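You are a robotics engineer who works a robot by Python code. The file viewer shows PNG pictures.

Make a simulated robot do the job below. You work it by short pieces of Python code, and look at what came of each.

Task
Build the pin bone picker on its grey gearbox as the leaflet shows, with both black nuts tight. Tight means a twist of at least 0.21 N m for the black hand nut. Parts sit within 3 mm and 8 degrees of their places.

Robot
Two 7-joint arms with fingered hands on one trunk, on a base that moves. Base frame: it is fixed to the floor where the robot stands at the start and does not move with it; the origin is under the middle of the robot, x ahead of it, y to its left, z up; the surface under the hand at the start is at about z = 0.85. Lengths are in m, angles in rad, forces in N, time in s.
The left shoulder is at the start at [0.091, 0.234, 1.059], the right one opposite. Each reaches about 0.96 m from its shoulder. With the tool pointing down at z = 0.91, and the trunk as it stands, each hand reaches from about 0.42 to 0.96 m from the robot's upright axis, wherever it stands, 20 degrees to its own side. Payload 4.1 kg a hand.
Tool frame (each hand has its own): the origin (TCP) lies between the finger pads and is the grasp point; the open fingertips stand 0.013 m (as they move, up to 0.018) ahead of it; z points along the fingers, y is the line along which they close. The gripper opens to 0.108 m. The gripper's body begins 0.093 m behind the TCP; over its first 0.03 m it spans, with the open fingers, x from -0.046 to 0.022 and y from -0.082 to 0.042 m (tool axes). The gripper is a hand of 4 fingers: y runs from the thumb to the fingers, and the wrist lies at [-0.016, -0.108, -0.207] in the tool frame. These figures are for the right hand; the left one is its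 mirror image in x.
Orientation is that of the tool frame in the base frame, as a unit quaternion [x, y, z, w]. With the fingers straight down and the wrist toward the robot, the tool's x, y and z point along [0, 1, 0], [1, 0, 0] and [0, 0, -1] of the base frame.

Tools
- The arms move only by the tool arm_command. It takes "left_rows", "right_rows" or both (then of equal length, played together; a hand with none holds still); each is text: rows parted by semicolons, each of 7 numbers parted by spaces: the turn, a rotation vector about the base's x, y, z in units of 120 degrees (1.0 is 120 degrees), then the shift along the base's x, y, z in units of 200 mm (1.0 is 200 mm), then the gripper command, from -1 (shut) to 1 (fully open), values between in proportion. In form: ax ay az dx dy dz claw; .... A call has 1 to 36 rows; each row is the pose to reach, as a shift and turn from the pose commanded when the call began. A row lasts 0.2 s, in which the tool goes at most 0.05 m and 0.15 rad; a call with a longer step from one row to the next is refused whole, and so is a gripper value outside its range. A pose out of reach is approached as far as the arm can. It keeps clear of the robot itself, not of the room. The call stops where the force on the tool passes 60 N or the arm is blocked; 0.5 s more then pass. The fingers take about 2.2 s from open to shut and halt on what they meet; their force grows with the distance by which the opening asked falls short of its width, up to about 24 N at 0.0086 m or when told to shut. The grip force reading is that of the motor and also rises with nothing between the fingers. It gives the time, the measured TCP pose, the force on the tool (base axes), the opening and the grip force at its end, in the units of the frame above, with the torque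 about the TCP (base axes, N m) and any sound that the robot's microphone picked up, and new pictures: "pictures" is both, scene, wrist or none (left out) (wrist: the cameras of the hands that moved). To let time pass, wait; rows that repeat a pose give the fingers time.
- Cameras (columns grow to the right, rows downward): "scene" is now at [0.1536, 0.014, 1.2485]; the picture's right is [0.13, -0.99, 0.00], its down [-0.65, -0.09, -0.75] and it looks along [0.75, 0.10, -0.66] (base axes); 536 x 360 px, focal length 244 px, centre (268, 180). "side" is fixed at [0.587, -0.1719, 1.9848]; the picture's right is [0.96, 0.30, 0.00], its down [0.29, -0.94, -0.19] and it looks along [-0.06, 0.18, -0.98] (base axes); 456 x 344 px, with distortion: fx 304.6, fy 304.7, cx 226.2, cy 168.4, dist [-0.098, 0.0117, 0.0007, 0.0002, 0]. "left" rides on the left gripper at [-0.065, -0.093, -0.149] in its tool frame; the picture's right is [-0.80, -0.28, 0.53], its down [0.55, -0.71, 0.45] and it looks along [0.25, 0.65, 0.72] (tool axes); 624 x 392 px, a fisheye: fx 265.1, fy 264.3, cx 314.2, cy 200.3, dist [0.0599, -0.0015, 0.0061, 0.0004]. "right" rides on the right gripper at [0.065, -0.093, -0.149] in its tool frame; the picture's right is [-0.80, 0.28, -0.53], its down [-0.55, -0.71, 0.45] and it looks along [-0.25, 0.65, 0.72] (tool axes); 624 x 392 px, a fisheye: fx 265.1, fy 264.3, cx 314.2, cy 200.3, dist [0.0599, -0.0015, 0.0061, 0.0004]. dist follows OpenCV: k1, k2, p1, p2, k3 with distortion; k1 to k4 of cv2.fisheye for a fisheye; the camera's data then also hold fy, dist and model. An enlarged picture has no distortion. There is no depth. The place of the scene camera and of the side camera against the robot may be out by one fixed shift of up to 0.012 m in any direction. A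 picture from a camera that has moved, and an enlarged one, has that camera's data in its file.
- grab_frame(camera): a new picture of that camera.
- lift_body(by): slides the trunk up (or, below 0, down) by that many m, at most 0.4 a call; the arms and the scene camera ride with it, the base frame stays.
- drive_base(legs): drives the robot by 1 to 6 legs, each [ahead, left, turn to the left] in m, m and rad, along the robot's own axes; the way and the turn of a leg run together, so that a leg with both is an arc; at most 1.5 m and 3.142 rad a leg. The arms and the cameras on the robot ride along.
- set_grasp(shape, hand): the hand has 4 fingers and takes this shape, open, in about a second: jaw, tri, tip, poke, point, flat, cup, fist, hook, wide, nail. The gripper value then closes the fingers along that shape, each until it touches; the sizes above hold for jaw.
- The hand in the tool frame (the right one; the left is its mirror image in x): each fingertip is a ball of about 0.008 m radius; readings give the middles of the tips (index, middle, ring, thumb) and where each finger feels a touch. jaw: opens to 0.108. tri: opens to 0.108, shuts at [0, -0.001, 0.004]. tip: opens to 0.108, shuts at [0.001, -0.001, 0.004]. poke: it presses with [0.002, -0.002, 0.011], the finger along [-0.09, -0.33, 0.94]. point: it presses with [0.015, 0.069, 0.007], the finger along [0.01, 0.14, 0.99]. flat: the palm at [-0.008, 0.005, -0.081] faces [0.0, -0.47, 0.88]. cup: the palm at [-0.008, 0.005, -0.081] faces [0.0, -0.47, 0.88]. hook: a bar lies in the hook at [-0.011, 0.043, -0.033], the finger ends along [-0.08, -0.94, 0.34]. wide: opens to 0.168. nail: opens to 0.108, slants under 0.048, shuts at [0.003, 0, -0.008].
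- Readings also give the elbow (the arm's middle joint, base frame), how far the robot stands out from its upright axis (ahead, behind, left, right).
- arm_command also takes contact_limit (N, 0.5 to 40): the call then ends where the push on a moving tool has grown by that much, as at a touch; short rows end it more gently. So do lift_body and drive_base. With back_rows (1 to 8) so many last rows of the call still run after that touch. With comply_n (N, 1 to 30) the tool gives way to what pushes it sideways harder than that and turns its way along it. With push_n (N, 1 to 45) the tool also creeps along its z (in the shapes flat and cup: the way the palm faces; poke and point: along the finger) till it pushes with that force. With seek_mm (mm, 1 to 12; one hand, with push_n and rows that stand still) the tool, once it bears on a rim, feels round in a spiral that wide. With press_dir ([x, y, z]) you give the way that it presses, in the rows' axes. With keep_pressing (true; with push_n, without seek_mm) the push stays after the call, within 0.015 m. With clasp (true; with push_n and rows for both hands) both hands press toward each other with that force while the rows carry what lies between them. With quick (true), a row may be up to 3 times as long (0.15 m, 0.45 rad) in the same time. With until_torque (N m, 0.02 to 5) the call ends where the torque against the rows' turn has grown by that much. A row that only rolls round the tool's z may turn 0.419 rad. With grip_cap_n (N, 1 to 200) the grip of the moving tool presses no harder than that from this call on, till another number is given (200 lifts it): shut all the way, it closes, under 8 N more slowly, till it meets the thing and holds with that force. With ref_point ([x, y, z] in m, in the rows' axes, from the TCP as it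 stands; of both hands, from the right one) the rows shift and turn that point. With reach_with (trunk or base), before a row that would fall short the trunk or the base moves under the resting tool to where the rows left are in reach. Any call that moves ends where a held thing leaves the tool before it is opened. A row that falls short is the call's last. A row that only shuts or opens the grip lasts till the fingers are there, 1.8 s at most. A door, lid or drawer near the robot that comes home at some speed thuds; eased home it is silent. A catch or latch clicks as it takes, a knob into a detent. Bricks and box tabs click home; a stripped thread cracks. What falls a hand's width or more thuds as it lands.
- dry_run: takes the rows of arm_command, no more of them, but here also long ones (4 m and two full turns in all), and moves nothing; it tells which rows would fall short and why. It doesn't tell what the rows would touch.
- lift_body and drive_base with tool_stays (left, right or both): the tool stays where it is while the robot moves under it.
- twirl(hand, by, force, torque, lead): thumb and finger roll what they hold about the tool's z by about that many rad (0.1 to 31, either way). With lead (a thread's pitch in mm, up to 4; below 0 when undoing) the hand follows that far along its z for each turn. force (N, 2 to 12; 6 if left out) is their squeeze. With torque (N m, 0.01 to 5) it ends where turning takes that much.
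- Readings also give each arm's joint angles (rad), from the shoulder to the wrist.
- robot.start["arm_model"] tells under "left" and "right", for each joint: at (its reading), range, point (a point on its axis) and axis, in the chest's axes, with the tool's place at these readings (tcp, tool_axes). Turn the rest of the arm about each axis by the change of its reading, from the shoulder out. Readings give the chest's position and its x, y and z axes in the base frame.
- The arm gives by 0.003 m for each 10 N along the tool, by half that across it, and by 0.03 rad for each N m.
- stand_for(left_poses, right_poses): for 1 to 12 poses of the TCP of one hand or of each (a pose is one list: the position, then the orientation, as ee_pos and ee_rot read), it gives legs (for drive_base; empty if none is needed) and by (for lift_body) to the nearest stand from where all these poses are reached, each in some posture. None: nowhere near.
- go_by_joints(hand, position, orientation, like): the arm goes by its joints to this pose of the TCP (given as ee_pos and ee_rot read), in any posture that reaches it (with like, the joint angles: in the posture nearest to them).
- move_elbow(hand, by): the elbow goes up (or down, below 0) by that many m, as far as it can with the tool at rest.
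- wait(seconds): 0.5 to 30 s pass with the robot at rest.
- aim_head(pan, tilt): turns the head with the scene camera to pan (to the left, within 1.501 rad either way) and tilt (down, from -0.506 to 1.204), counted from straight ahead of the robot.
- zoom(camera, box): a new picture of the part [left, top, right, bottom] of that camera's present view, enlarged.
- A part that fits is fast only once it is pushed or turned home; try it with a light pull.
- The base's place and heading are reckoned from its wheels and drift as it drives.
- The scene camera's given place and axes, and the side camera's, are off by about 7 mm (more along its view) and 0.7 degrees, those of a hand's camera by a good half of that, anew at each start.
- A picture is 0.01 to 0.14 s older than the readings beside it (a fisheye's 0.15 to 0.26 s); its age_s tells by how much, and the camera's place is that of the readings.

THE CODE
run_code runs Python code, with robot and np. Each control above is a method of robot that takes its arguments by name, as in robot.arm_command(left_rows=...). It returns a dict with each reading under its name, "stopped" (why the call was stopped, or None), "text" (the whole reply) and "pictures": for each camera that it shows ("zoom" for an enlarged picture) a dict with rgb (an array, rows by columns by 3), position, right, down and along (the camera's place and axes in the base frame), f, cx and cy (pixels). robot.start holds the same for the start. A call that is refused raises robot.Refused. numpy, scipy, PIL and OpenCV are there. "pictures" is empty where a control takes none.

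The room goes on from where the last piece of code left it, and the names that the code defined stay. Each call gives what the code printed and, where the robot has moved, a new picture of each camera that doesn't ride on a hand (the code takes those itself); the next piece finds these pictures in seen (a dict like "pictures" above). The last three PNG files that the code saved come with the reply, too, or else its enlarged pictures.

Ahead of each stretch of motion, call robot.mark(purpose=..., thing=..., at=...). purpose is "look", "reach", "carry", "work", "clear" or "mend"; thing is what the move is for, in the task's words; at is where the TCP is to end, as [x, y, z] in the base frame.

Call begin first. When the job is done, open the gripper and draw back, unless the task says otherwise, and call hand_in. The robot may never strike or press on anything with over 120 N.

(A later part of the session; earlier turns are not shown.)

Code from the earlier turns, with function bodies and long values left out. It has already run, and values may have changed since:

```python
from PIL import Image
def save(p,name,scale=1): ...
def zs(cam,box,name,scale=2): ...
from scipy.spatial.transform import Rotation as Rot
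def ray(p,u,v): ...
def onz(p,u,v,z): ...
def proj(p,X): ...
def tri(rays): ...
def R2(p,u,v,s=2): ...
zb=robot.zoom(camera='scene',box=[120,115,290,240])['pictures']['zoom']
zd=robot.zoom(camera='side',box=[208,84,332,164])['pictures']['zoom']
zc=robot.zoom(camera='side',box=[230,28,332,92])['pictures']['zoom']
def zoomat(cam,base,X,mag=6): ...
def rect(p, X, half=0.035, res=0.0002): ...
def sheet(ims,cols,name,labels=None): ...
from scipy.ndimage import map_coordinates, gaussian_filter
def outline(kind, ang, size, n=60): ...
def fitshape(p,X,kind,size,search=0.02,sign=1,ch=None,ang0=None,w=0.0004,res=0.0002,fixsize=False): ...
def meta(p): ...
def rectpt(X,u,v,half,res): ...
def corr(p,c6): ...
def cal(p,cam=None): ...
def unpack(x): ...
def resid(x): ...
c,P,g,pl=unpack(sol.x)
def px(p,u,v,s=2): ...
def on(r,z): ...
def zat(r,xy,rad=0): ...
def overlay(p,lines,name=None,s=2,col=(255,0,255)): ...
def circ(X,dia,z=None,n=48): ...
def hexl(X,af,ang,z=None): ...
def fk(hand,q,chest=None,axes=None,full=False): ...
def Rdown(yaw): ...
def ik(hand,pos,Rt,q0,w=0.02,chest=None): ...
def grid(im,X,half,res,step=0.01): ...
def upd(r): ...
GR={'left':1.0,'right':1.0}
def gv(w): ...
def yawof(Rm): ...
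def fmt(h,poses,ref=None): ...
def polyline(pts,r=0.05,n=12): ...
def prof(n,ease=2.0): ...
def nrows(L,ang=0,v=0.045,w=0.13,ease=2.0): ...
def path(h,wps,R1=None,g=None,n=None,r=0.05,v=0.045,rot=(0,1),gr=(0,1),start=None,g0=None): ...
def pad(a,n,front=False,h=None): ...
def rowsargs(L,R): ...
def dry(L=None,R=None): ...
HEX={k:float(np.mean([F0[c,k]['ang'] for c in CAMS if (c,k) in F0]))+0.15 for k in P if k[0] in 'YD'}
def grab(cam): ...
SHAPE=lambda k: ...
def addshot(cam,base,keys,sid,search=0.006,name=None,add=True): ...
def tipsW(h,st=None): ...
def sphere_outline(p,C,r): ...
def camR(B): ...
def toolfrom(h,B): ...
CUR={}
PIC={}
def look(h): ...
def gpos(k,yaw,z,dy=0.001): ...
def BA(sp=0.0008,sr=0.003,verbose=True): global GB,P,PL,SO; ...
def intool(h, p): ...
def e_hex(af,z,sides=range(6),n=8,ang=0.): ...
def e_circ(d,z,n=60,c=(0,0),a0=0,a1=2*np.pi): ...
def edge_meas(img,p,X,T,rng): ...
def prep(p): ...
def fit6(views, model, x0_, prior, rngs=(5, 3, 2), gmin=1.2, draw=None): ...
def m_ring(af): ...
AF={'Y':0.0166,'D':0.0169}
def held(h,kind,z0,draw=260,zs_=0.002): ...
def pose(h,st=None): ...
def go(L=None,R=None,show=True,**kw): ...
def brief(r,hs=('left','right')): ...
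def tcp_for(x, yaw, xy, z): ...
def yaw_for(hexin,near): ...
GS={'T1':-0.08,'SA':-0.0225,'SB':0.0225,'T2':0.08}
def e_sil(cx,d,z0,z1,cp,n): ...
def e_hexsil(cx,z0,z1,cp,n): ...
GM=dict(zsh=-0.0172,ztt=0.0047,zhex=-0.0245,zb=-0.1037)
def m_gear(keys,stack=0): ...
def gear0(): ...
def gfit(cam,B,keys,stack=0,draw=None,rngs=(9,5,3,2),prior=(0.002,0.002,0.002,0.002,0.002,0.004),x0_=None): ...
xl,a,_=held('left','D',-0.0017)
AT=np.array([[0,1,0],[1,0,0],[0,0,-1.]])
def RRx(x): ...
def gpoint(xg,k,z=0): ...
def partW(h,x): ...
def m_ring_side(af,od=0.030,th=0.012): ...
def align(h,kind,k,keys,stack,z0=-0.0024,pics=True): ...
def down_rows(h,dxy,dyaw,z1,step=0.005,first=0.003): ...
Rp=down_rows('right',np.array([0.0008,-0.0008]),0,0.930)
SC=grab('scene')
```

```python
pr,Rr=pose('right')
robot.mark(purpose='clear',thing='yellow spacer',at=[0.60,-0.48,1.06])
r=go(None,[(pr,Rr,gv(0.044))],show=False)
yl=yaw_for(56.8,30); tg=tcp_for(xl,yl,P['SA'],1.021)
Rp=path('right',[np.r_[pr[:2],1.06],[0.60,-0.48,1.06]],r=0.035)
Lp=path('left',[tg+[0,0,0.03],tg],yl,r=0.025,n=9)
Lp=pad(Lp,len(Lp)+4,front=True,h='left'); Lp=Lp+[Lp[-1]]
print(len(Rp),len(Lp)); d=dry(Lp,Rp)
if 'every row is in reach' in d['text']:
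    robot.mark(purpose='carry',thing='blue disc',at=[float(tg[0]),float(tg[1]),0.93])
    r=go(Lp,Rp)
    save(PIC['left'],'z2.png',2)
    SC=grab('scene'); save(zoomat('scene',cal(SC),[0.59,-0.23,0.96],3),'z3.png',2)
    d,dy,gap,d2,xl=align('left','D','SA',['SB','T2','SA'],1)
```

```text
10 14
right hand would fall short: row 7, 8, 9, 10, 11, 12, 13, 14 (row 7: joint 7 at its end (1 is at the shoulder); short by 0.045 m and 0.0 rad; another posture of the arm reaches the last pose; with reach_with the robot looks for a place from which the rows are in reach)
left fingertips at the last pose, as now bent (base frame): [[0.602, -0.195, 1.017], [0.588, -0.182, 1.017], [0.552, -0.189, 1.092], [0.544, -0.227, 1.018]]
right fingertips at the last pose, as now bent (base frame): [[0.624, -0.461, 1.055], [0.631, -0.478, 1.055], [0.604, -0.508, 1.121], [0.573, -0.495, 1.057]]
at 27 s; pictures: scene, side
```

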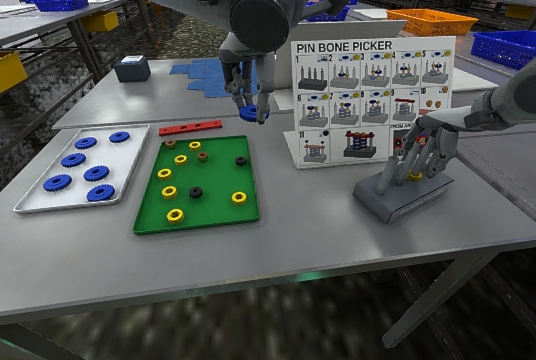

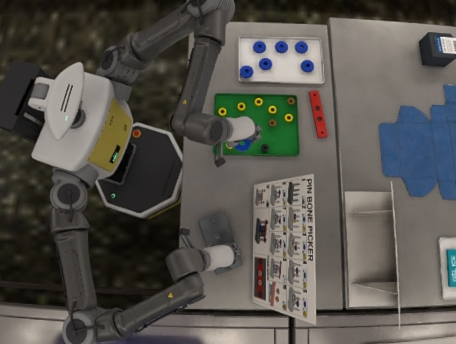

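```python
def aside():
    pr=pose('right')[0]; Lz=1.03-pr[2]; Lt=1.06-pr[2]+0.23
    return path('right',[np.r_[pr[:2],1.06],[0.60,-0.48,1.06]],-12,r=0.035,rot=(Lz/Lt,1))
Rp=aside()
print(len(Rp),len(Lp)); d=dry(Lp,Rp)
if 'every row is in reach' in d['text']:
    robot.mark(purpose='carry',thing='blue disc',at=[float(tg[0]),float(tg[1]),0.93])
    r=go(Lp,Rp)
    save(PIC['left'],'z2.png',2)
    SC=grab('scene'); save(zoomat('scene',cal(SC),[0.59,-0.23,0.96],3),'z3.png',2)
    d,dy,gap,d2,xl=align('left','D','SA',['SB','T2','SA'],1)
```

```text
10 14
every row is in reach
left fingertips at the last pose, as now bent (base frame): [[0.602, -0.195, 1.017], [0.588, -0.182, 1.017], [0.552, -0.189, 1.092], [0.544, -0.227, 1.018]]
right fingertips at the last pose, as now bent (base frame): [[0.63, -0.478, 1.055], [0.628, -0.495, 1.055], [0.588, -0.505, 1.121], [0.569, -0.477, 1.057]]
t 30.2 stopped: None chest z 1.0421
left [ 0.5727 -0.2053  1.0184] vs cmd [-0.2  2.5 -2.6] yaw 39.6 (39.7) tilt [-0.09  0.31] F [-0.1, -0.8, -0.3] M [0.01, -0.01, -0.04] w 0.0475 gf 10.0 elb [0.38 0.07 1.26]
right [ 0.6016 -0.4786  1.0579] vs cmd [ 1.6  1.4 -2.1] yaw -11.6 (-12.0) tilt [-0.21 -0.09] F [0.2, 0.3, -0.5] M [-0.02, -0.01, -0.02] w 0.0439 gf 0.2 elb [ 0.2  -0.58  1.16]
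  > left_touch: [[-0.009, 0.0261, 0.0038], [0.0073, 0.0252, 0.0042], -, [0.0015, -0.0285, 0.0041]]
left held: fwd,left,up mm [-1.09 -2.47 -2.02] tilt [ 1.2 -1.6] hex 56.5 inl 118 123 | flat fit [-0.52 -1.86 -2.4 ] 54.6 16.62
left gear d mm [-1.22 -0.21  1.37] deg [ 0.03  0.12 -0.58] inl 97 184
hand: shift needed mm [-0.62 -2.19] gap mm 5.8 turn deg -0.2 part tilt [-0.3 -2.3]
scene gear d mm [ 0.54 -0.6  -0.17] deg [-0.06  0.02  0.08] inl 195 273
scene: shift needed mm [-4.27 -0.06] dz -0.05 turn -0.1 tilt [-3.3  1.2] inl 72 102
at 30 s; pictures: scene, side, z2.png, z3.png, z1.png
```

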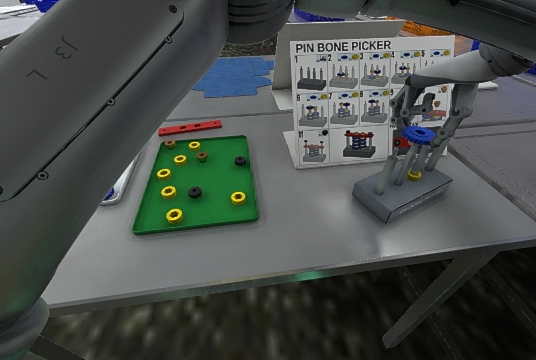

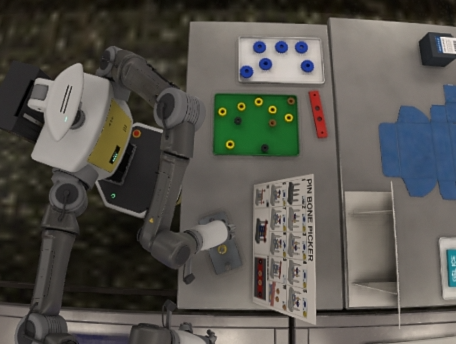

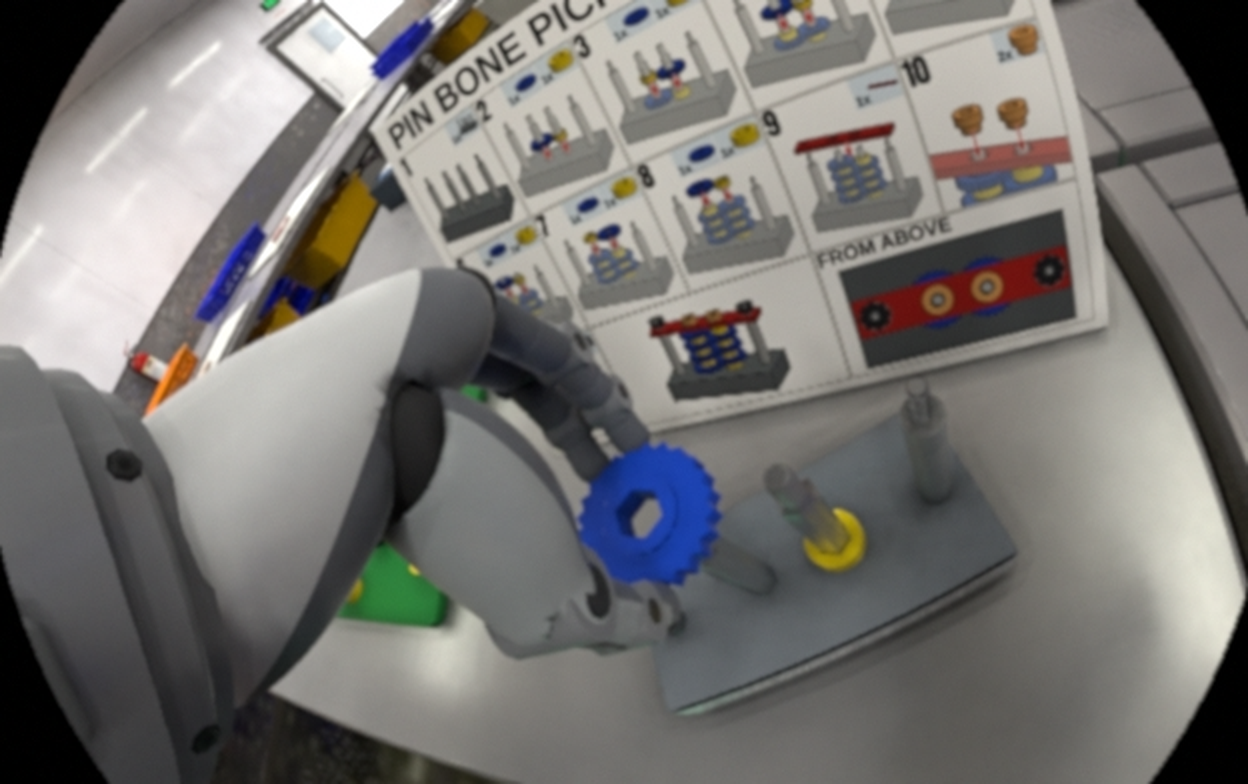

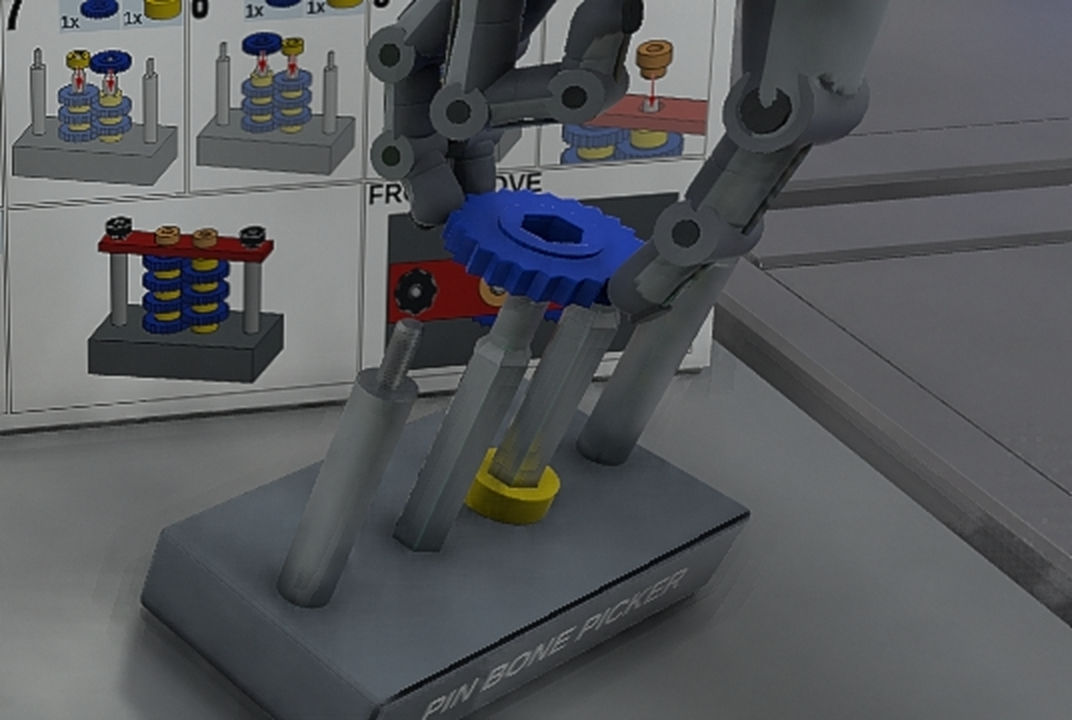

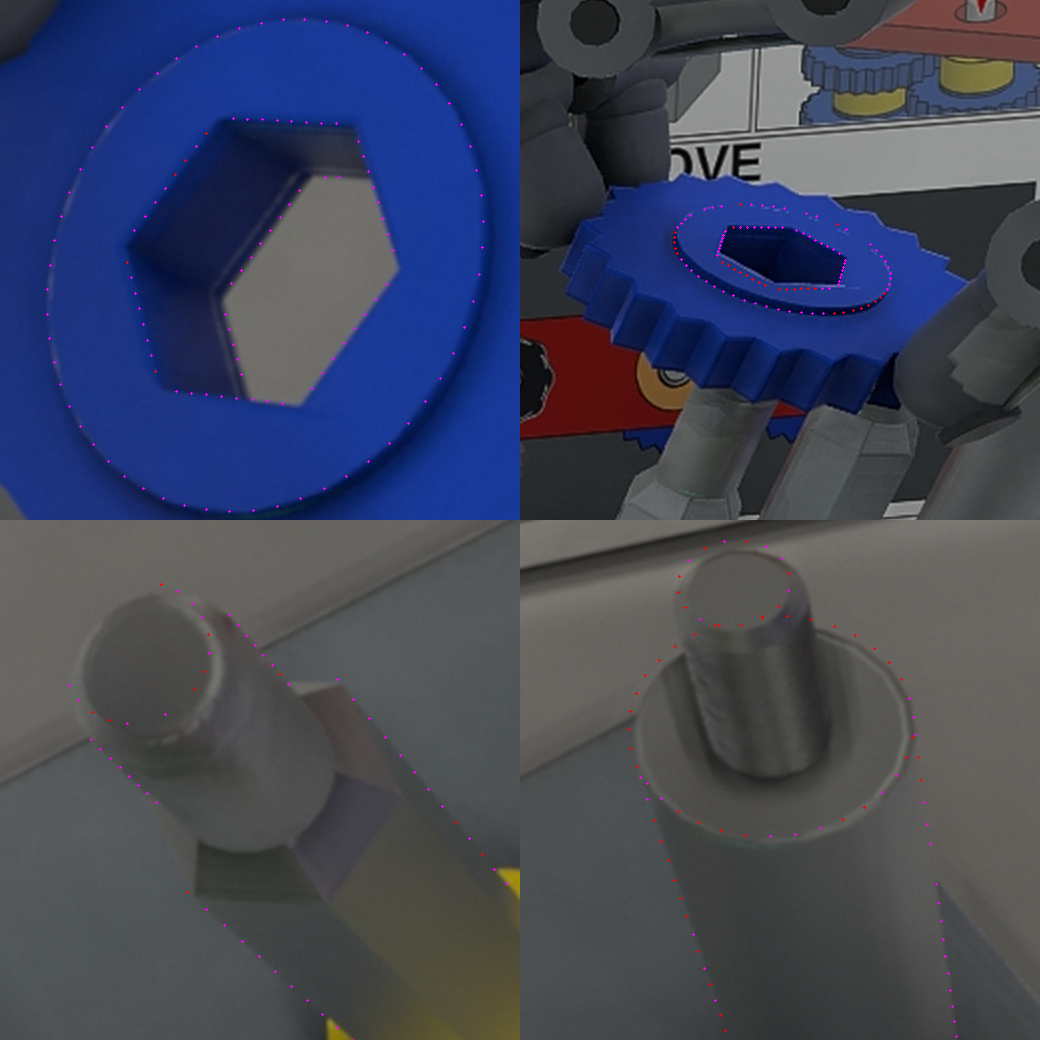

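```python
Bq=cal(PIC['left']); ims=[]
for k,z in[('SB',GB[5]),('T2',GB[6]),('T2',GB[5]-0.0172),('SB',GB[5]-0.0245)]:
    X=np.r_[P[k][:2],z]; im=rect(cal(zoomat('left',Bq,X,6)),X,0.0125,0.00005); im=np.clip((im.astype(float)-30)*2.2,0,255).astype(np.uint8); ims.append(im)
sheet(ims,2,'z1.png')
X=np.r_[GB[:2],GB[5]-0.1037]
p=cal(zoomat('left',Bq,X,2.2)); 
im=rect(p,X,0.12,0.00025); Image.fromarray(np.clip((im.astype(float)-30)*2,0,255).astype(np.uint8)).save('z2.png')
```

```text
at 30 s; pictures: z1.png, z2.png
```

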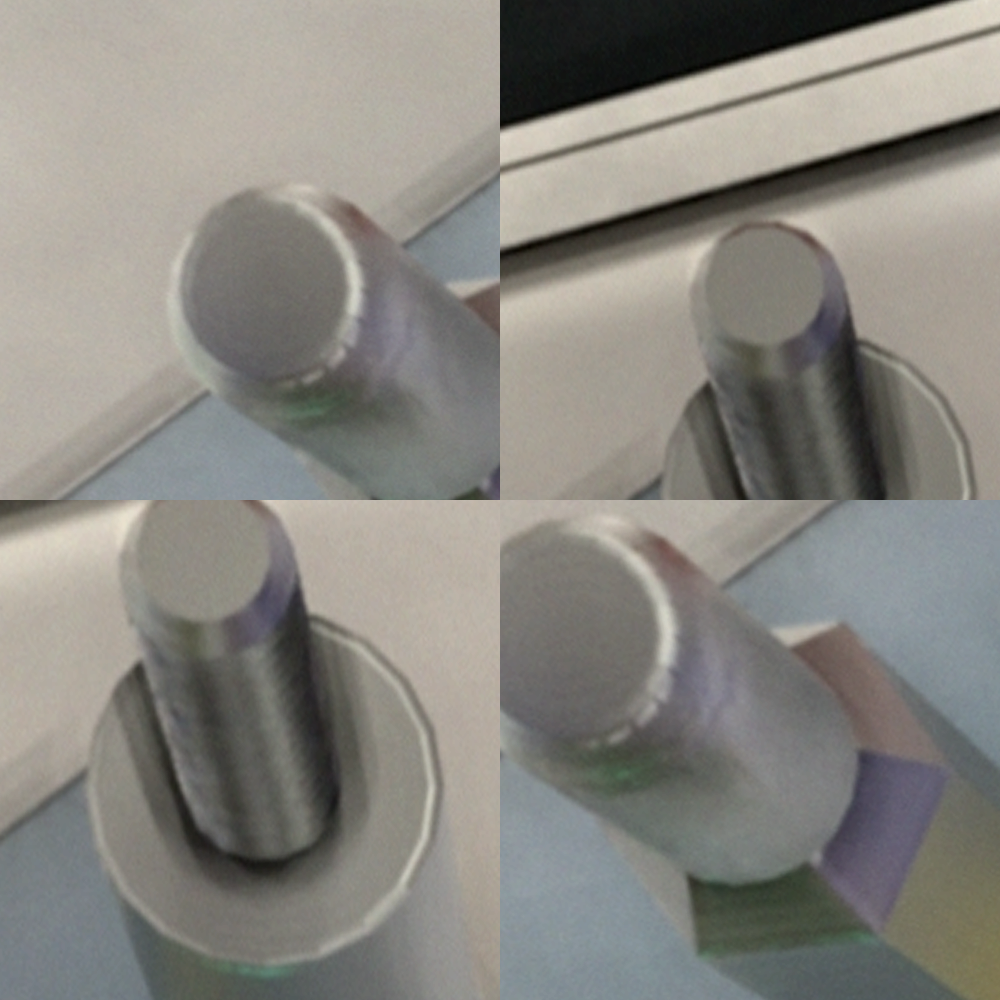

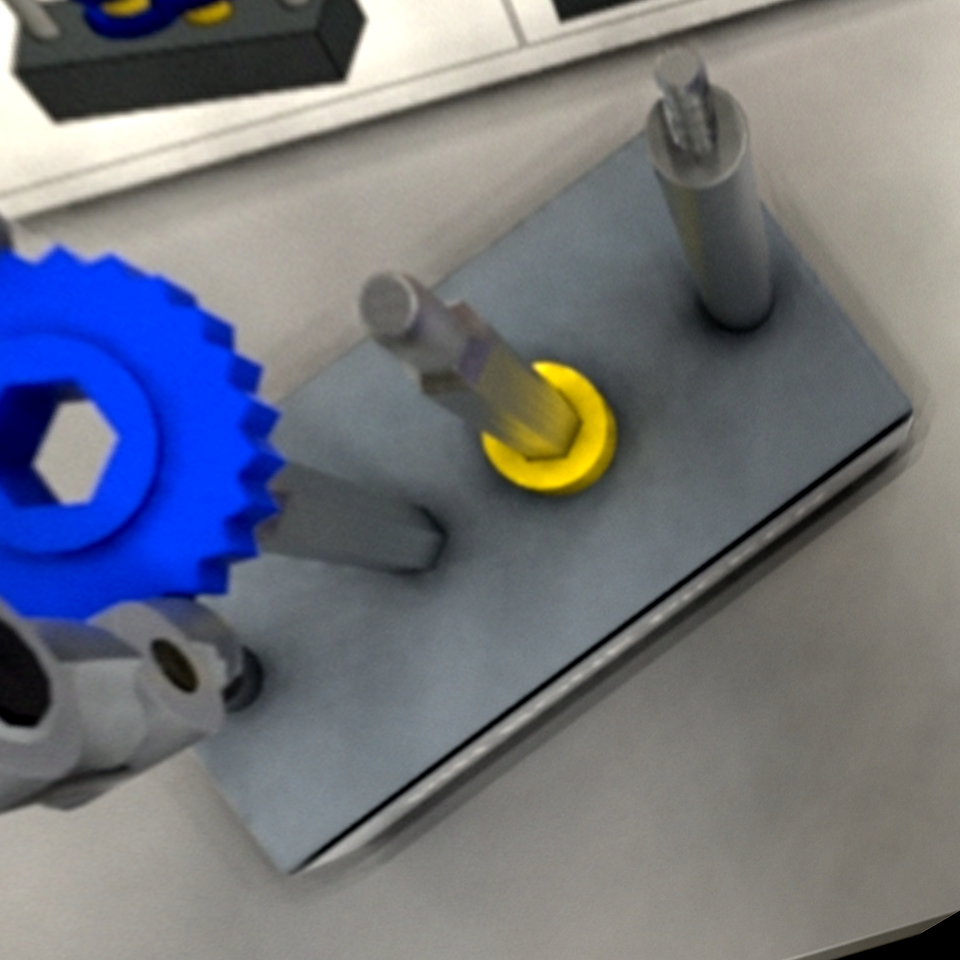

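```python
def m_gear(keys,stack=0):
    def model(p,Rm,pos):
        cp=Rm.T@(p['position']-pos); a=[]
        for k in keys:
            cx=GS[k]
            if k[0]=='S':
                a+=[e_circ(0.0084,0,30,(cx,0)),e_sil(cx,0.012,-0.004,-0.017,cp,8)]
                lo=GM['zb']+0.012*stack+0.015
                if lo<-0.035: a.append(e_hexsil(cx,-0.027,lo,cp,int((-0.027-lo)/0.004)+1))
            else:
                a+=[e_circ(0.0059,GM['ztt'],24,(cx,0)),e_circ(0.0175,GM['zsh'],36,(cx,0)),e_sil(cx,0.0178,-0.021,-0.09,cp,18)]
        return np.vstack([i[0] for i in a]),np.vstack([i[1] for i in a])
    return model
def gfit(cam,B,keys,stack=0,draw=None,rngs=(3,2,2),prior=(0.003,0.003,0.0012,0.002,0.002,0.003),x0_=None,span=0.004):
    views=[cal(zoomat(cam,cal(B),P[k]-[0,0,0.012],6)) for k in keys]
    for v,k in zip(views,keys): v['model_fn']=m_gear([k],stack)
    x=gear0() if x0_ is None else x0_.copy(); Rm=RRx(x)
    st=np.arange(-span,span+1e-9,0.0002); zz=[-0.002,-0.001,0,0.001,0.002] if cam in('left','right') else [0]
    D=np.array([[a,b,c] for a in st for b in st for c in zz]); sc=np.zeros(len(D))
    for v in views:
        img=np.stack([gaussian_filter(v['rgb'][...,c].astype(float),1.3) for c in range(3)],-1)
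        gy,gx=np.gradient(img,axis=(0,1))
        X,T=v['model_fn'](v,Rm,x[:3]); X=X@Rm.T+x[:3]; T=T@Rm.T
        uv=proj(v,X); t=proj(v,X+T*1e-4)-uv; t/=np.linalg.norm(t,axis=1)[:,None]
        U=np.rint(proj(v,(X[None]+D[:,None]).reshape(-1,3))).astype(int); H,W=img.shape[:2]
        ins=(U[:,0]>=0)&(U[:,0]<W)&(U[:,1]>=0)&(U[:,1]<H); U[~ins]=0
        tt=np.tile(t,(len(D),1)); gn=np.linalg.norm(gx[U[:,1],U[:,0]]*tt[:,1:2]-gy[U[:,1],U[:,0]]*tt[:,0:1],axis=1)*ins
        sc+=np.tanh(gn/3).reshape(len(D),-1).sum(1)
    x[:3]+=D[sc.argmax()]
    x,ni,nd,pics=fit6(views,lambda p,Rm,pos:p['model_fn'](p,Rm,pos),x,prior,rngs=rngs,gmin=0.7,draw=draw)
    d=x-gear0(); print(cam,'gear d mm',(d[:3]*1000).round(2),'deg',np.degrees(d[3:]).round(2),'inl',ni,nd)
    return x,pics
def m_ring_side(af,od=0.030,th=0.012):
    def model(p,Rm,pos):
        cp=Rm.T@(p['position']-pos); a0=np.arctan2(cp[1],cp[0])
        if th: a=[e_hex(af,0),e_circ(od,0),e_circ(od,-th,30,(0,0),a0-1.5,a0+1.5),e_sil(0,od,-0.002,-th+0.002,cp,6)]
        else: a=[e_hex(af,0,n=12),e_circ(od,0,40,(0,0),a0+1.2,a0+2*np.pi-1.2)]
        return np.vstack([i[0] for i in a]),np.vstack([i[1] for i in a])
    return model
def align(h,kind,k,keys,stack,z0=-0.0022,pics=True):
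    x,a,f=held(h,kind,z0,zs_=0.001)
    xg,pg=gfit(h,PIC[h],keys,stack,draw=260)
    C,Rp_=partW(h,x); bot=C-Rp_[:,2]*0.012; mid=C-Rp_[:,2]*0.006
    S_=gpoint(xg,k); d=S_-mid
    ang=np.degrees(np.arctan2(Rp_[1,0],Rp_[0,0])); dy=((np.degrees(xg[5])+90-ang)+30)%60-30
    print('hand: shift needed mm',(d[:2]*1000).round(2),'gap mm',round((bot[2]-S_[2])*1000,1),'turn deg',round(dy,1),'part tilt',np.degrees(Rp_[:2,2]).round(1))
    SCn=grab('scene'); xs,_=gfit('scene',SCn,['T1','SA','SB','T2'],stack)
    q=cal(zoomat('scene',cal(SCn),C,6)); C0=C-gpoint(xg,k)+gpoint(xs,k)
    f=fitshape(q,C0,'hex',AF[kind],search=0.004,ang0=np.radians(ang),w=0.0006,fixsize=True)
    y,ni,nd,ps=fit6([q],m_ring_side(AF[kind],th=0.012 if kind=='Y' else 0),[*f['C'],0,0,np.radians(ang)],[0.003,0.003,0.0003,0.02,0.02,0.03],rngs=(3,2,2),draw=260)
    mid2=y[:3]-RRx(y)[:,2]*0.006; d2=gpoint(xs,k)-mid2
    v=(C-q['position'])[:2]; v/=np.linalg.norm(v); n=np.array([-v[1],v[0]])
    print('scene: shift needed mm',(d2[:2]*1000).round(2),'dz',round((y[2]-C0[2])*1000,2),'turn',round(((np.degrees(xs[5])+90-np.degrees(y[5]))+30)%60-30,1),'tilt',np.degrees(RRx(y)[:2,2]).round(1),'inl',ni,nd)
    print('  across scene view: hand %.2f scene %.2f ; along: hand %.2f scene %.2f'%(d[:2]@n*1000,d2[:2]@n*1000,d[:2]@v*1000,d2[:2]@v*1000))
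    dd=n*(0.35*d[:2]@n+0.65*d2[:2]@n)+v*(0.8*d[:2]@v+0.2*d2[:2]@v)
    print('  use',(dd*1000).round(2))
    if pics: sheet([a,ps[0]]+pg[:2],2,'z1.png')
    return dd,dy,bot[2]-S_[2],d2[:2]-d[:2],x
dd,dy,gap,dis,xl=align('left','D','SA',['SB','T2','SA'],1)
```

```text
left held: fwd,left,up mm [-1.08 -2.45 -2.04] tilt [ 1.2 -1.6] hex 56.5 inl 114 123 | flat fit [-0.54 -2.16 -2.2 ] 56.7 16.58
left gear d mm [-1.82 -0.72 -0.02] deg [ 0.07 -0.03  0.  ] inl 134 206
hand: shift needed mm [-1.41 -2.86] gap mm 7.2 turn deg 0.4 part tilt [-0.4 -2.2]
scene gear d mm [-0.84  0.11  0.74] deg [0.02 0.1  0.14] inl 213 297
scene: shift needed mm [-2.77 -1.08] dz -0.32 turn 0.4 tilt [-0.3 -2. ] inl 101 105
  across scene view: hand -3.19 scene -2.23 ; along: hand 0.05 scene -1.98
  use [-1.49 -2.12]
at 30 s; pictures: z1.png
```

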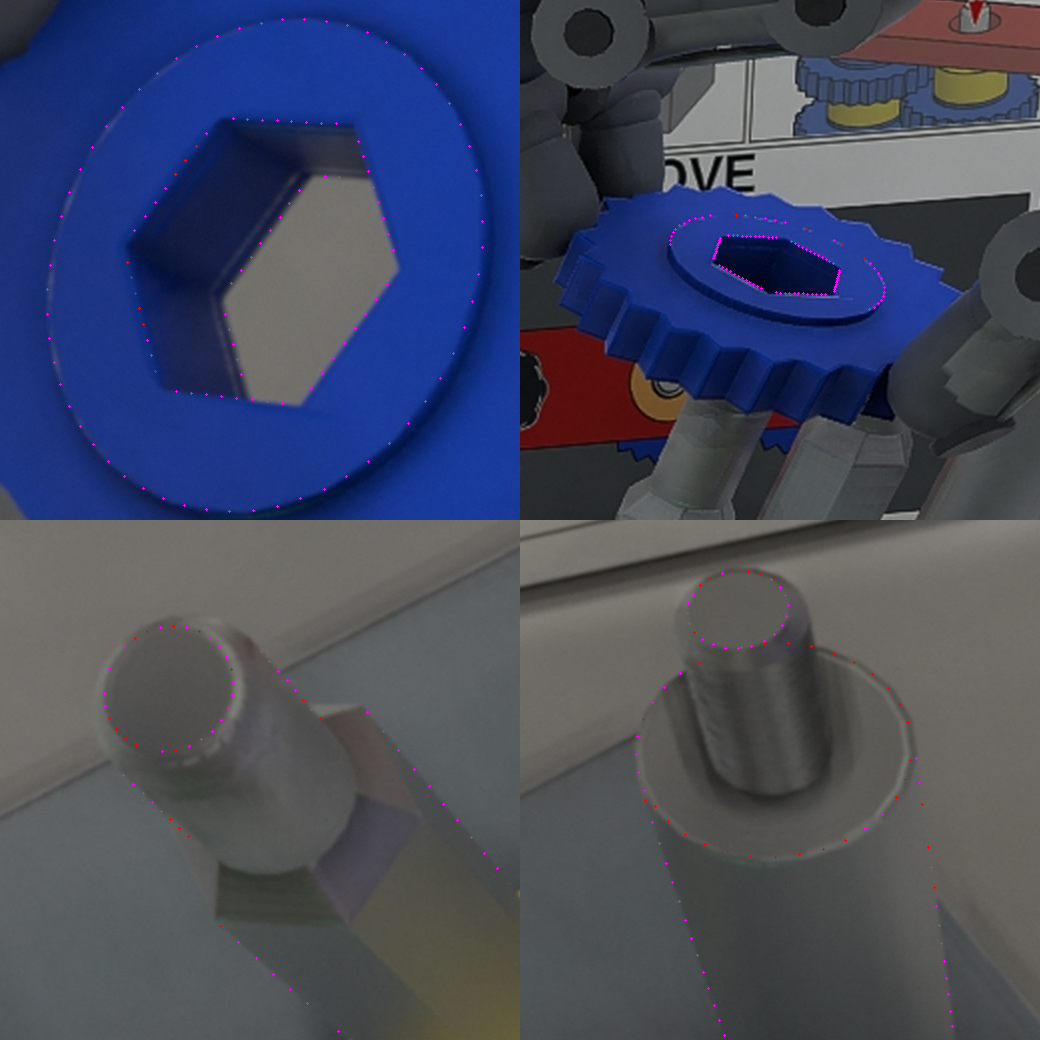

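```python
def down_rows(h,dxy,dyaw,z1,step=0.005,first=0.002,tilt=None):
    p,Rm=pose(h); dR=Rot.from_rotvec([0,0,np.radians(dyaw)]).as_matrix()
    xy=p[:2]+dxy
    if tilt is not None:
        n=np.r_[np.radians(tilt),1]; n/=np.linalg.norm(n); dT=Rot.from_rotvec(np.cross(n,[0,0,1])).as_matrix(); dR=dT@dR
        xy=xy-(dT@np.array([0,0,-0.008]))[:2]
    R1=dR@Rm; n=max(1,int(np.ceil((p[2]-first-z1)/step)))
    return [(np.r_[xy,z],R1,GR[h]) for z in np.linspace(p[2]-first,z1,n+1)]
Lp=down_rows('left',dd,0.4,0.930,tilt=np.array([-0.3,-1.8]))
r=go(Lp,None,contact_limit=7)
SC=grab('scene'); save(zoomat('scene',cal(SC),[0.59,-0.23,0.96],3),'z1.png',2)
```

```text
t 34.5 stopped: None chest z 1.042
left [ 0.5702 -0.2082  0.9299] vs cmd [-1.3  1.5 -0.1] yaw 40.1 (40.1) tilt [-0.43 -1.54] F [1.0, 2.2, 0.8] M [-0.03, 0.02, 0.03] w 0.048 gf 9.8 elb [0.41 0.07 1.22]
  > left_touch: [[-0.008, 0.0268, 0.0044], [0.0062, 0.0252, 0.0039], -, [0.0017, -0.0276, 0.0042]]
at 34 s; pictures: scene, side, z1.png
```

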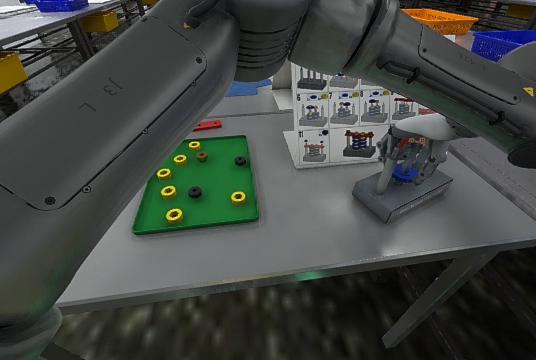

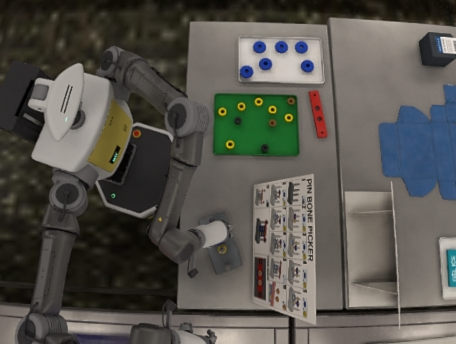

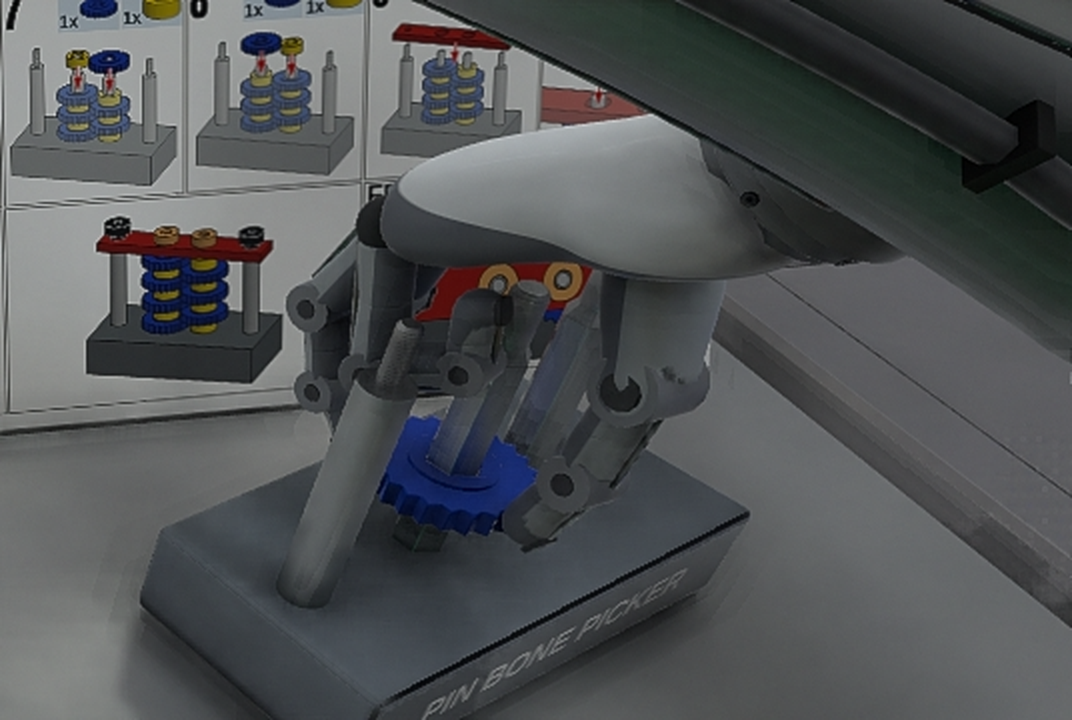

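```python
Xg=np.array([0.59,0.25,0.861]); im=rect(cal(zd),Xg,0.21,0.0004); Image.fromarray(im).save('z1.png')
Xw=np.array([0.60,0.53,0.866]); im=rect(cal(zc),Xw,0.21,0.0004); Image.fromarray(im).save('z2.png')
im=rect(cal(zb),Xg,0.21,0.0004); Image.fromarray(im).save('z3.png')
print({k:np.round(P[k],4) for k in P})
```

```text
{'Y1': array([0.4453, 0.2488, 0.866 ]), 'Y2': array([0.51  , 0.2915, 0.866 ]), 'Y3': array([0.5692, 0.3312, 0.866 ]), 'Y4': array([0.6304, 0.3156, 0.866 ]), 'Y5': array([0.7002, 0.303 , 0.866 ]), 'Y6': array([0.5135, 0.1309, 0.866 ]), 'Y7': array([0.5737, 0.1572, 0.866 ]), 'N1': array([0.5143, 0.2305, 0.8709]), 'N2': array([0.6437, 0.1566, 0.8709]), 'B1': array([0.6445, 0.2596, 0.874 ]), 'B2': array([0.6904, 0.3692, 0.874 ]), 'D1': array([0.4865, 0.4451, 0.866 ]), 'D2': array([0.5506, 0.5024, 0.866 ]), 'D3': array([0.6389, 0.5232, 0.866 ]), 'D4': array([0.718 , 0.5481, 0.866 ]), 'D5': array([0.5059, 0.5712, 0.866 ]), 'D6': array([0.5928, 0.5998, 0.866 ]), 'D7': array([0.6732, 0.6253, 0.866 ]), 'T1': array([ 0.5396, -0.1636,  1.0019]), 'SA': array([ 0.5739, -0.2098,  0.9972]), 'SB': array([ 0.6006, -0.246 ,  0.9972]), 'T2': array([ 0.6349, -0.2922,  1.0019]), 'Ph1': array([0.7759, 0.4315, 0.8597]), 'Ph2': array([0.7997, 0.3792, 0.8597]), 'Ph3': array([0.8184, 0.3382, 0.8597]), 'Ph4': array([0.8422, 0.2859, 0.8597])}
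at 34 s; pictures: z1.png, z2.png, z3.png
```

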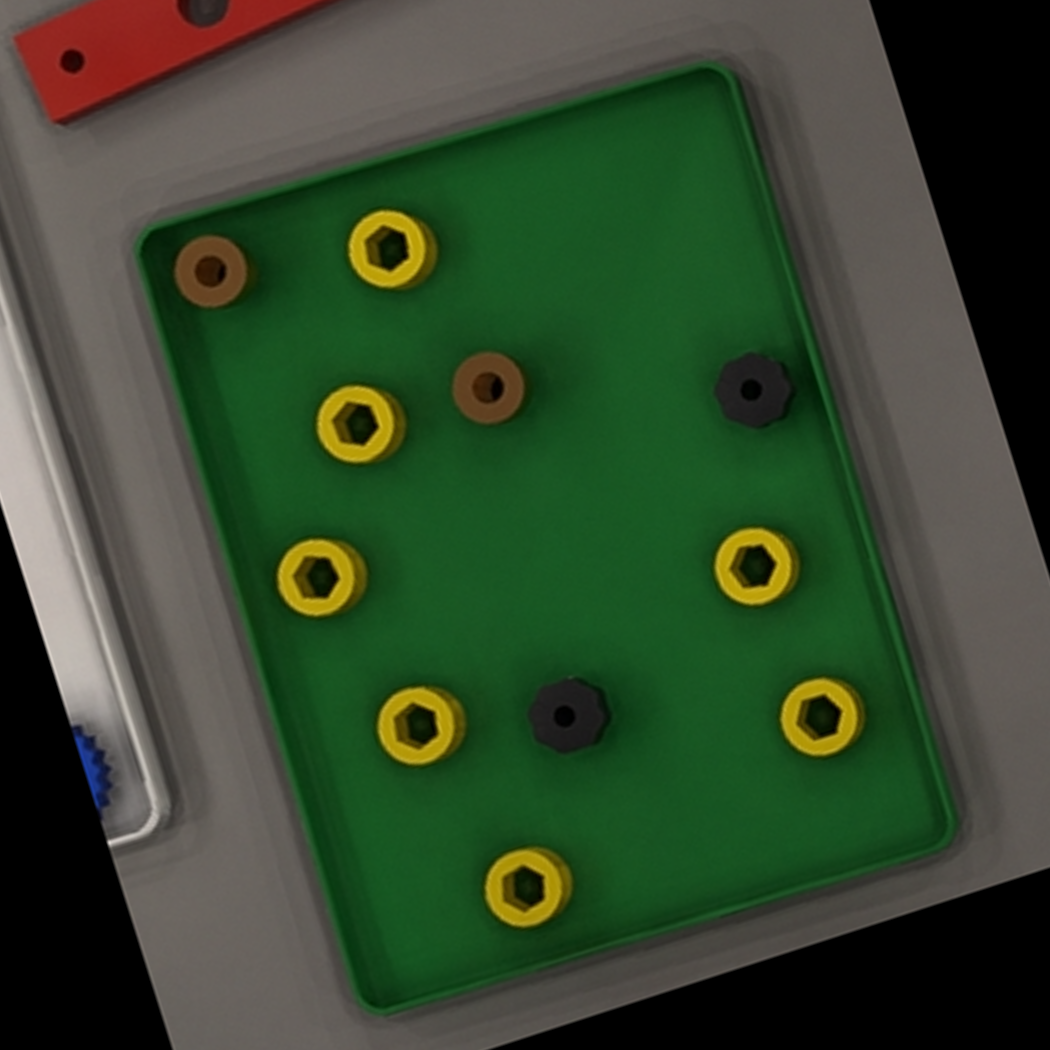

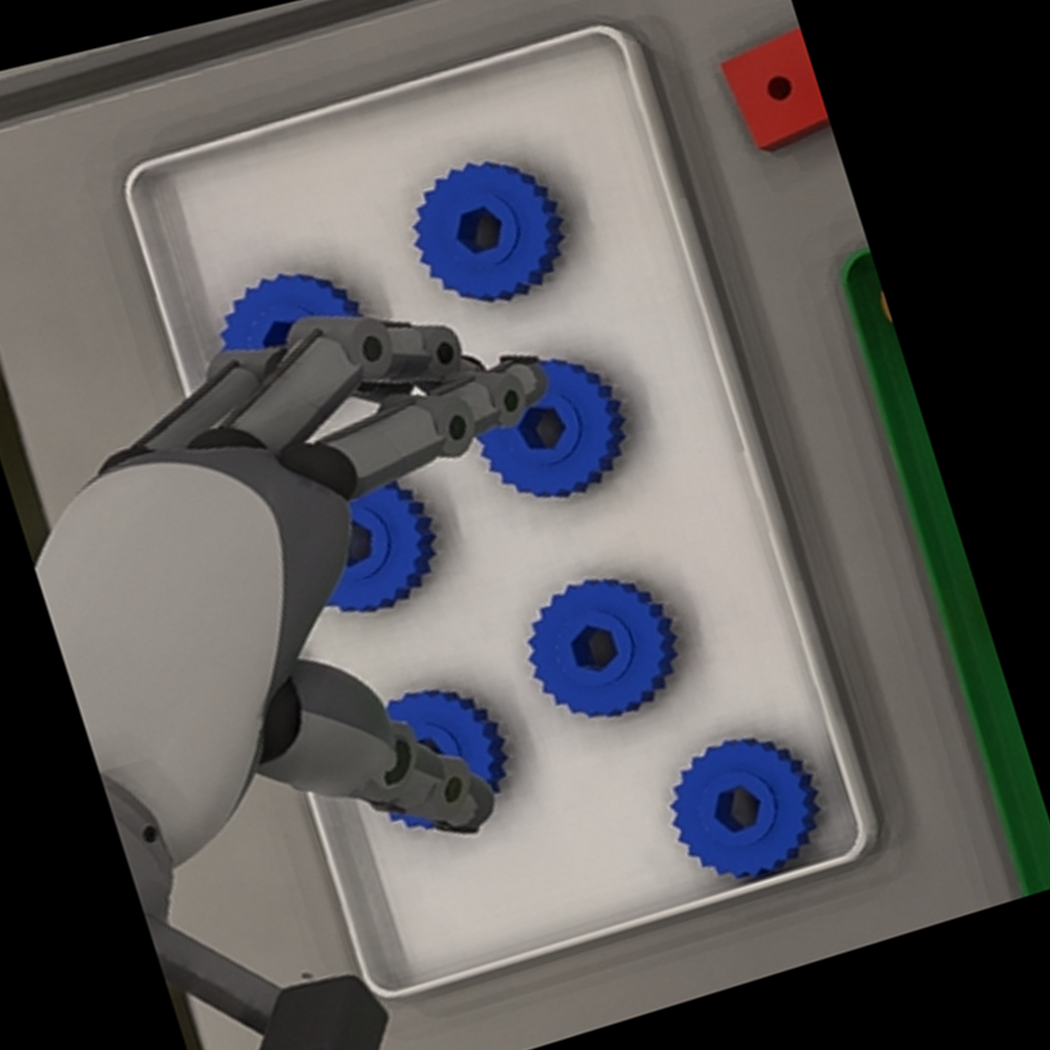

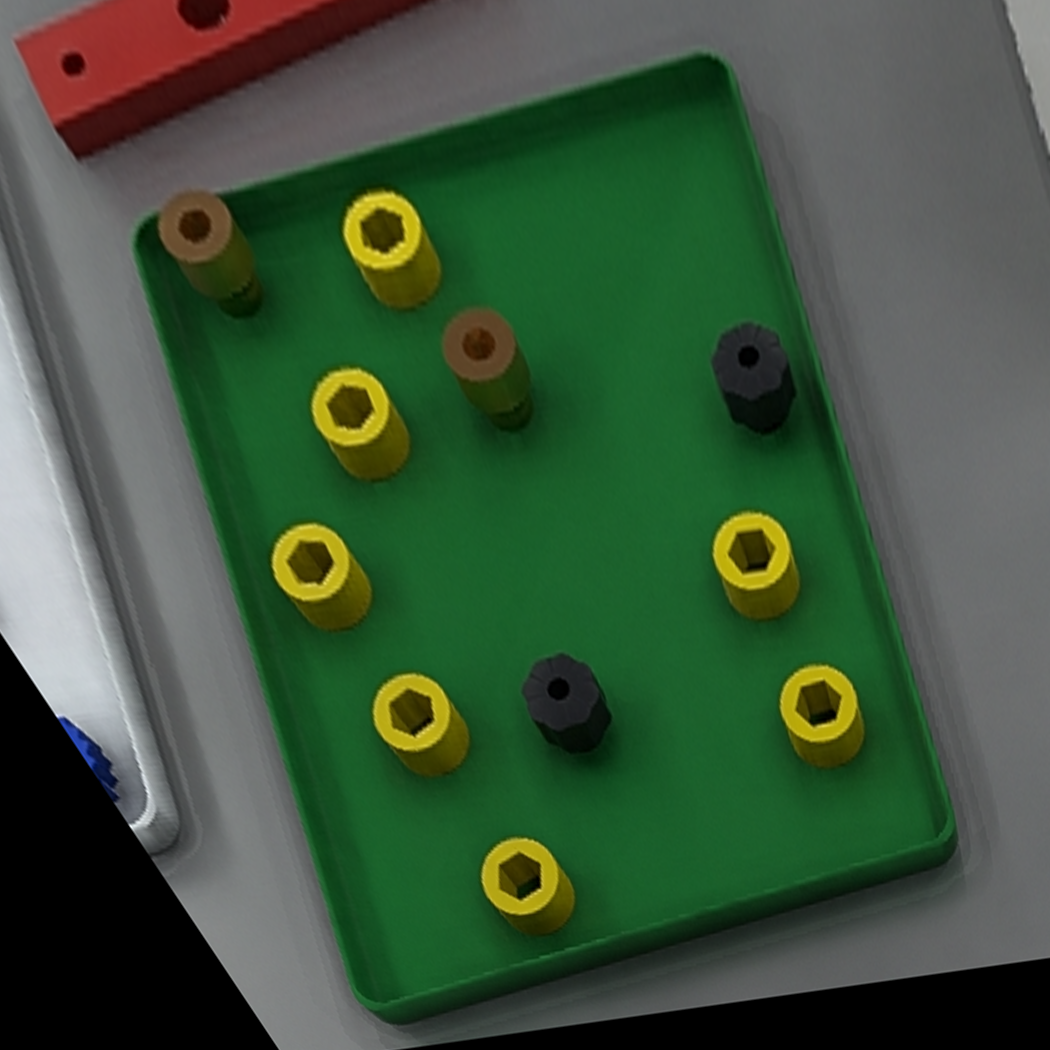

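```python
WALL={'g':[((0.3974,0.2986),(0.4626,0.0846)),((0.7074,0.3946),(0.7726,0.1786)),((0.6938,0.4006),(0.4058,0.3146)),((0.7658,0.1666),(0.4738,0.0806))],
'w':[((0.4134,0.5798),(0.4682,0.4018)),((0.7442,0.6798),(0.797,0.5038)),((0.7318,0.6874),(0.4198,0.5926)),((0.7898,0.491),(0.4778,0.3966))]}
RAD={'Y':0.015,'D':0.0275,'N':0.015,'B':0.014}
LEFTOVER=[k for k in P if k[0] in 'YDNB' and k not in('Y7','D3')]
def clear(k,yaw,w,h,others=None,off=0.001):
    sx=1 if h=='right' else -1; hw=w/2+0.0078
    tips=np.array([[0.009*sx,hw],[-0.0097*sx,hw],[-(0.0005+0.055*w)*sx,-hw]]); Rm=Rdown(yaw)[:2,:2]
    T=P[k][:2]-Rm[:,1]*off+tips@Rm.T
    own=(np.linalg.norm(T-P[k][:2],axis=1)-RAD[k[0]]-0.008).min()
    best=(1,'')
    for o in (others if others is not None else LEFTOVER):
        if o!=k: best=min(best,((np.linalg.norm(T-P[o][:2],axis=1)-RAD[o[0]]-0.010).min(),o))
    for a,b in WALL['w' if k[0]=='D' else 'g']:
        a=np.array(a);b=np.array(b); n=np.array([-(b-a)[1],(b-a)[0]]); n/=np.linalg.norm(n); n*=np.sign((P[k][:2]-a)@n)
        best=min(best,(((T-a)@n).min()-0.010,'wall'))
    return round(own*1000,1),round(best[0]*1000,1),best[1]
for k in LEFTOVER:
    if k[0] in 'YD':
        h='left' if k[0]=='D' else 'right'; w=0.072 if k[0]=='D' else 0.044
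        print(k,round(HEX[k],1),[(y,clear(k,y,w,h)[1:]) for y in range(-45,91,15)],clear(k,0,w,h)[0])
```

```text
Y1 1.8 [(-45, (np.float64(4.3), 'wall')), (-30, (np.float64(-1.8), 'wall')), (-15, (np.float64(-6.4), 'wall')), (0, (np.float64(-9.0), 'wall')), (15, (np.float64(-9.6), 'wall')), (30, (np.float64(-8.0), 'wall')), (45, (np.float64(-4.5), 'wall')), (60, (np.float64(0.8), 'wall')), (75, (np.float64(7.5), 'wall')), (90, (np.float64(15.1), 'wall'))] 7.2
Y2 7.8 [(-45, (np.float64(9.9), 'N1')), (-30, (np.float64(16.3), 'N1')), (-15, (np.float64(23.3), 'Y3')), (0, (np.float64(18.3), 'Y3')), (15, (np.float64(16.2), 'Y3')), (30, (np.float64(17.6), 'Y3')), (45, (np.float64(16.4), 'Y3')), (60, (np.float64(12.0), 'N1')), (75, (np.float64(6.9), 'N1')), (90, (np.float64(5.2), 'N1'))] 7.2
Y3 27.3 [(-45, (np.float64(-4.9), 'wall')), (-30, (np.float64(0.4), 'wall')), (-15, (np.float64(7.1), 'wall')), (0, (np.float64(8.0), 'Y4')), (15, (np.float64(8.8), 'Y4')), (30, (np.float64(5.4), 'wall')), (45, (np.float64(-0.8), 'wall')), (60, (np.float64(-5.5), 'wall')), (75, (np.float64(-8.4), 'wall')), (90, (np.float64(-9.4), 'wall'))] 7.2
Y4 20.8 [(-45, (np.float64(4.7), 'B1')), (-30, (np.float64(8.2), 'Y3')), (-15, (np.float64(7.5), 'Y3')), (0, (np.float64(10.7), 'Y3')), (15, (np.float64(15.8), 'Y5')), (30, (np.float64(19.1), 'Y5')), (45, (np.float64(22.6), 'B1')), (60, (np.float64(14.7), 'B1')), (75, (np.float64(7.9), 'B1')), (90, (np.float64(3.5), 'B1'))] 7.2
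Y5 9.2 [(-45, (np.float64(1.8), 'wall')), (-30, (np.float64(-2.9), 'wall')), (-15, (np.float64(-5.8), 'wall')), (0, (np.float64(-6.8), 'wall')), (15, (np.float64(-5.7), 'wall')), (30, (np.float64(-6.9), 'wall')), (45, (np.float64(-6.6), 'wall')), (60, (np.float64(-4.3), 'wall')), (75, (np.float64(-0.0), 'wall')), (90, (np.float64(5.8), 'wall'))] 7.2
Y6 47.0 [(-45, (np.float64(-2.9), 'wall')), (-30, (np.float64(-0.5), 'wall')), (-15, (np.float64(3.8), 'wall')), (0, (np.float64(9.6), 'wall')), (15, (np.float64(16.6), 'wall')), (30, (np.float64(17.0), 'wall')), (45, (np.float64(9.7), 'wall')), (60, (np.float64(3.7), 'wall')), (75, (np.float64(-0.8), 'wall')), (90, (np.float64(-3.3), 'wall'))] 7.2
D1 50.5 [(-45, (np.float64(-8.0), 'wall')), (-30, (np.float64(-7.0), 'wall')), (-15, (np.float64(-15.4), 'wall')), (0, (np.float64(-21.3), 'wall')), (15, (np.float64(-24.4), 'wall')), (30, (np.float64(-24.4), 'wall')), (45, (np.float64(-21.5), 'wall')), (60, (np.float64(-15.6), 'wall')), (75, (np.float64(-7.4), 'wall')), (90, (np.float64(-7.6), 'wall'))] 8.2
D2 15.8 [(-45, (np.float64(0.1), 'D5')), (-30, (np.float64(5.8), 'D5')), (-15, (np.float64(15.4), 'D5')), (0, (np.float64(26.8), 'D5')), (15, (np.float64(16.2), 'D1')), (30, (np.float64(7.6), 'D1')), (45, (np.float64(3.5), 'D1')), (60, (np.float64(5.7), 'D1')), (75, (np.float64(13.1), 'D1')), (90, (np.float64(6.1), 'D5'))] 8.2
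D4 48.9 [(-45, (np.float64(7.9), 'D7')), (-30, (np.float64(14.1), 'D7')), (-15, (np.float64(11.4), 'wall')), (0, (np.float64(9.1), 'wall')), (15, (np.float64(9.9), 'wall')), (30, (np.float64(9.2), 'wall')), (45, (np.float64(11.0), 'wall')), (60, (np.float64(15.6), 'wall')), (75, (np.float64(19.8), 'D7')), (90, (np.float64(11.7), 'D7'))] 8.2
D5 38.4 [(-45, (np.float64(-6.1), 'wall')), (-30, (np.float64(-0.2), 'wall')), (-15, (np.float64(8.1), 'wall')), (0, (np.float64(10.5), 'D6')), (15, (np.float64(11.3), 'D6')), (30, (np.float64(10.3), 'D6')), (45, (np.float64(6.8), 'wall')), (60, (np.float64(-0.8), 'wall')), (75, (np.float64(-5.9), 'wall')), (90, (np.float64(-8.2), 'wall'))] 8.2
D6 57.9 [(-45, (np.float64(-8.2), 'wall')), (-30, (np.float64(-2.3), 'wall')), (-15, (np.float64(6.0), 'wall')), (0, (np.float64(3.2), 'D7')), (15, (np.float64(4.3), 'D7')), (30, (np.float64(3.1), 'D7')), (45, (np.float64(4.7), 'wall')), (60, (np.float64(-2.9), 'wall')), (75, (np.float64(-8.0), 'wall')), (90, (np.float64(-10.3), 'wall'))] 8.2
D7 30.2 [(-45, (np.float64(-9.3), 'wall')), (-30, (np.float64(-3.4), 'wall')), (-15, (np.float64(4.9), 'wall')), (0, (np.float64(9.0), 'D6')), (15, (np.float64(2.8), 'D6')), (30, (np.float64(2.4), 'D6')), (45, (np.float64(3.6), 'wall')), (60, (np.float64(-4.0), 'wall')), (75, (np.float64(-9.1), 'wall')), (90, (np.float64(-11.4), 'wall'))] 8.2
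at 34 s; pictures: none, as the robot has not moved
```

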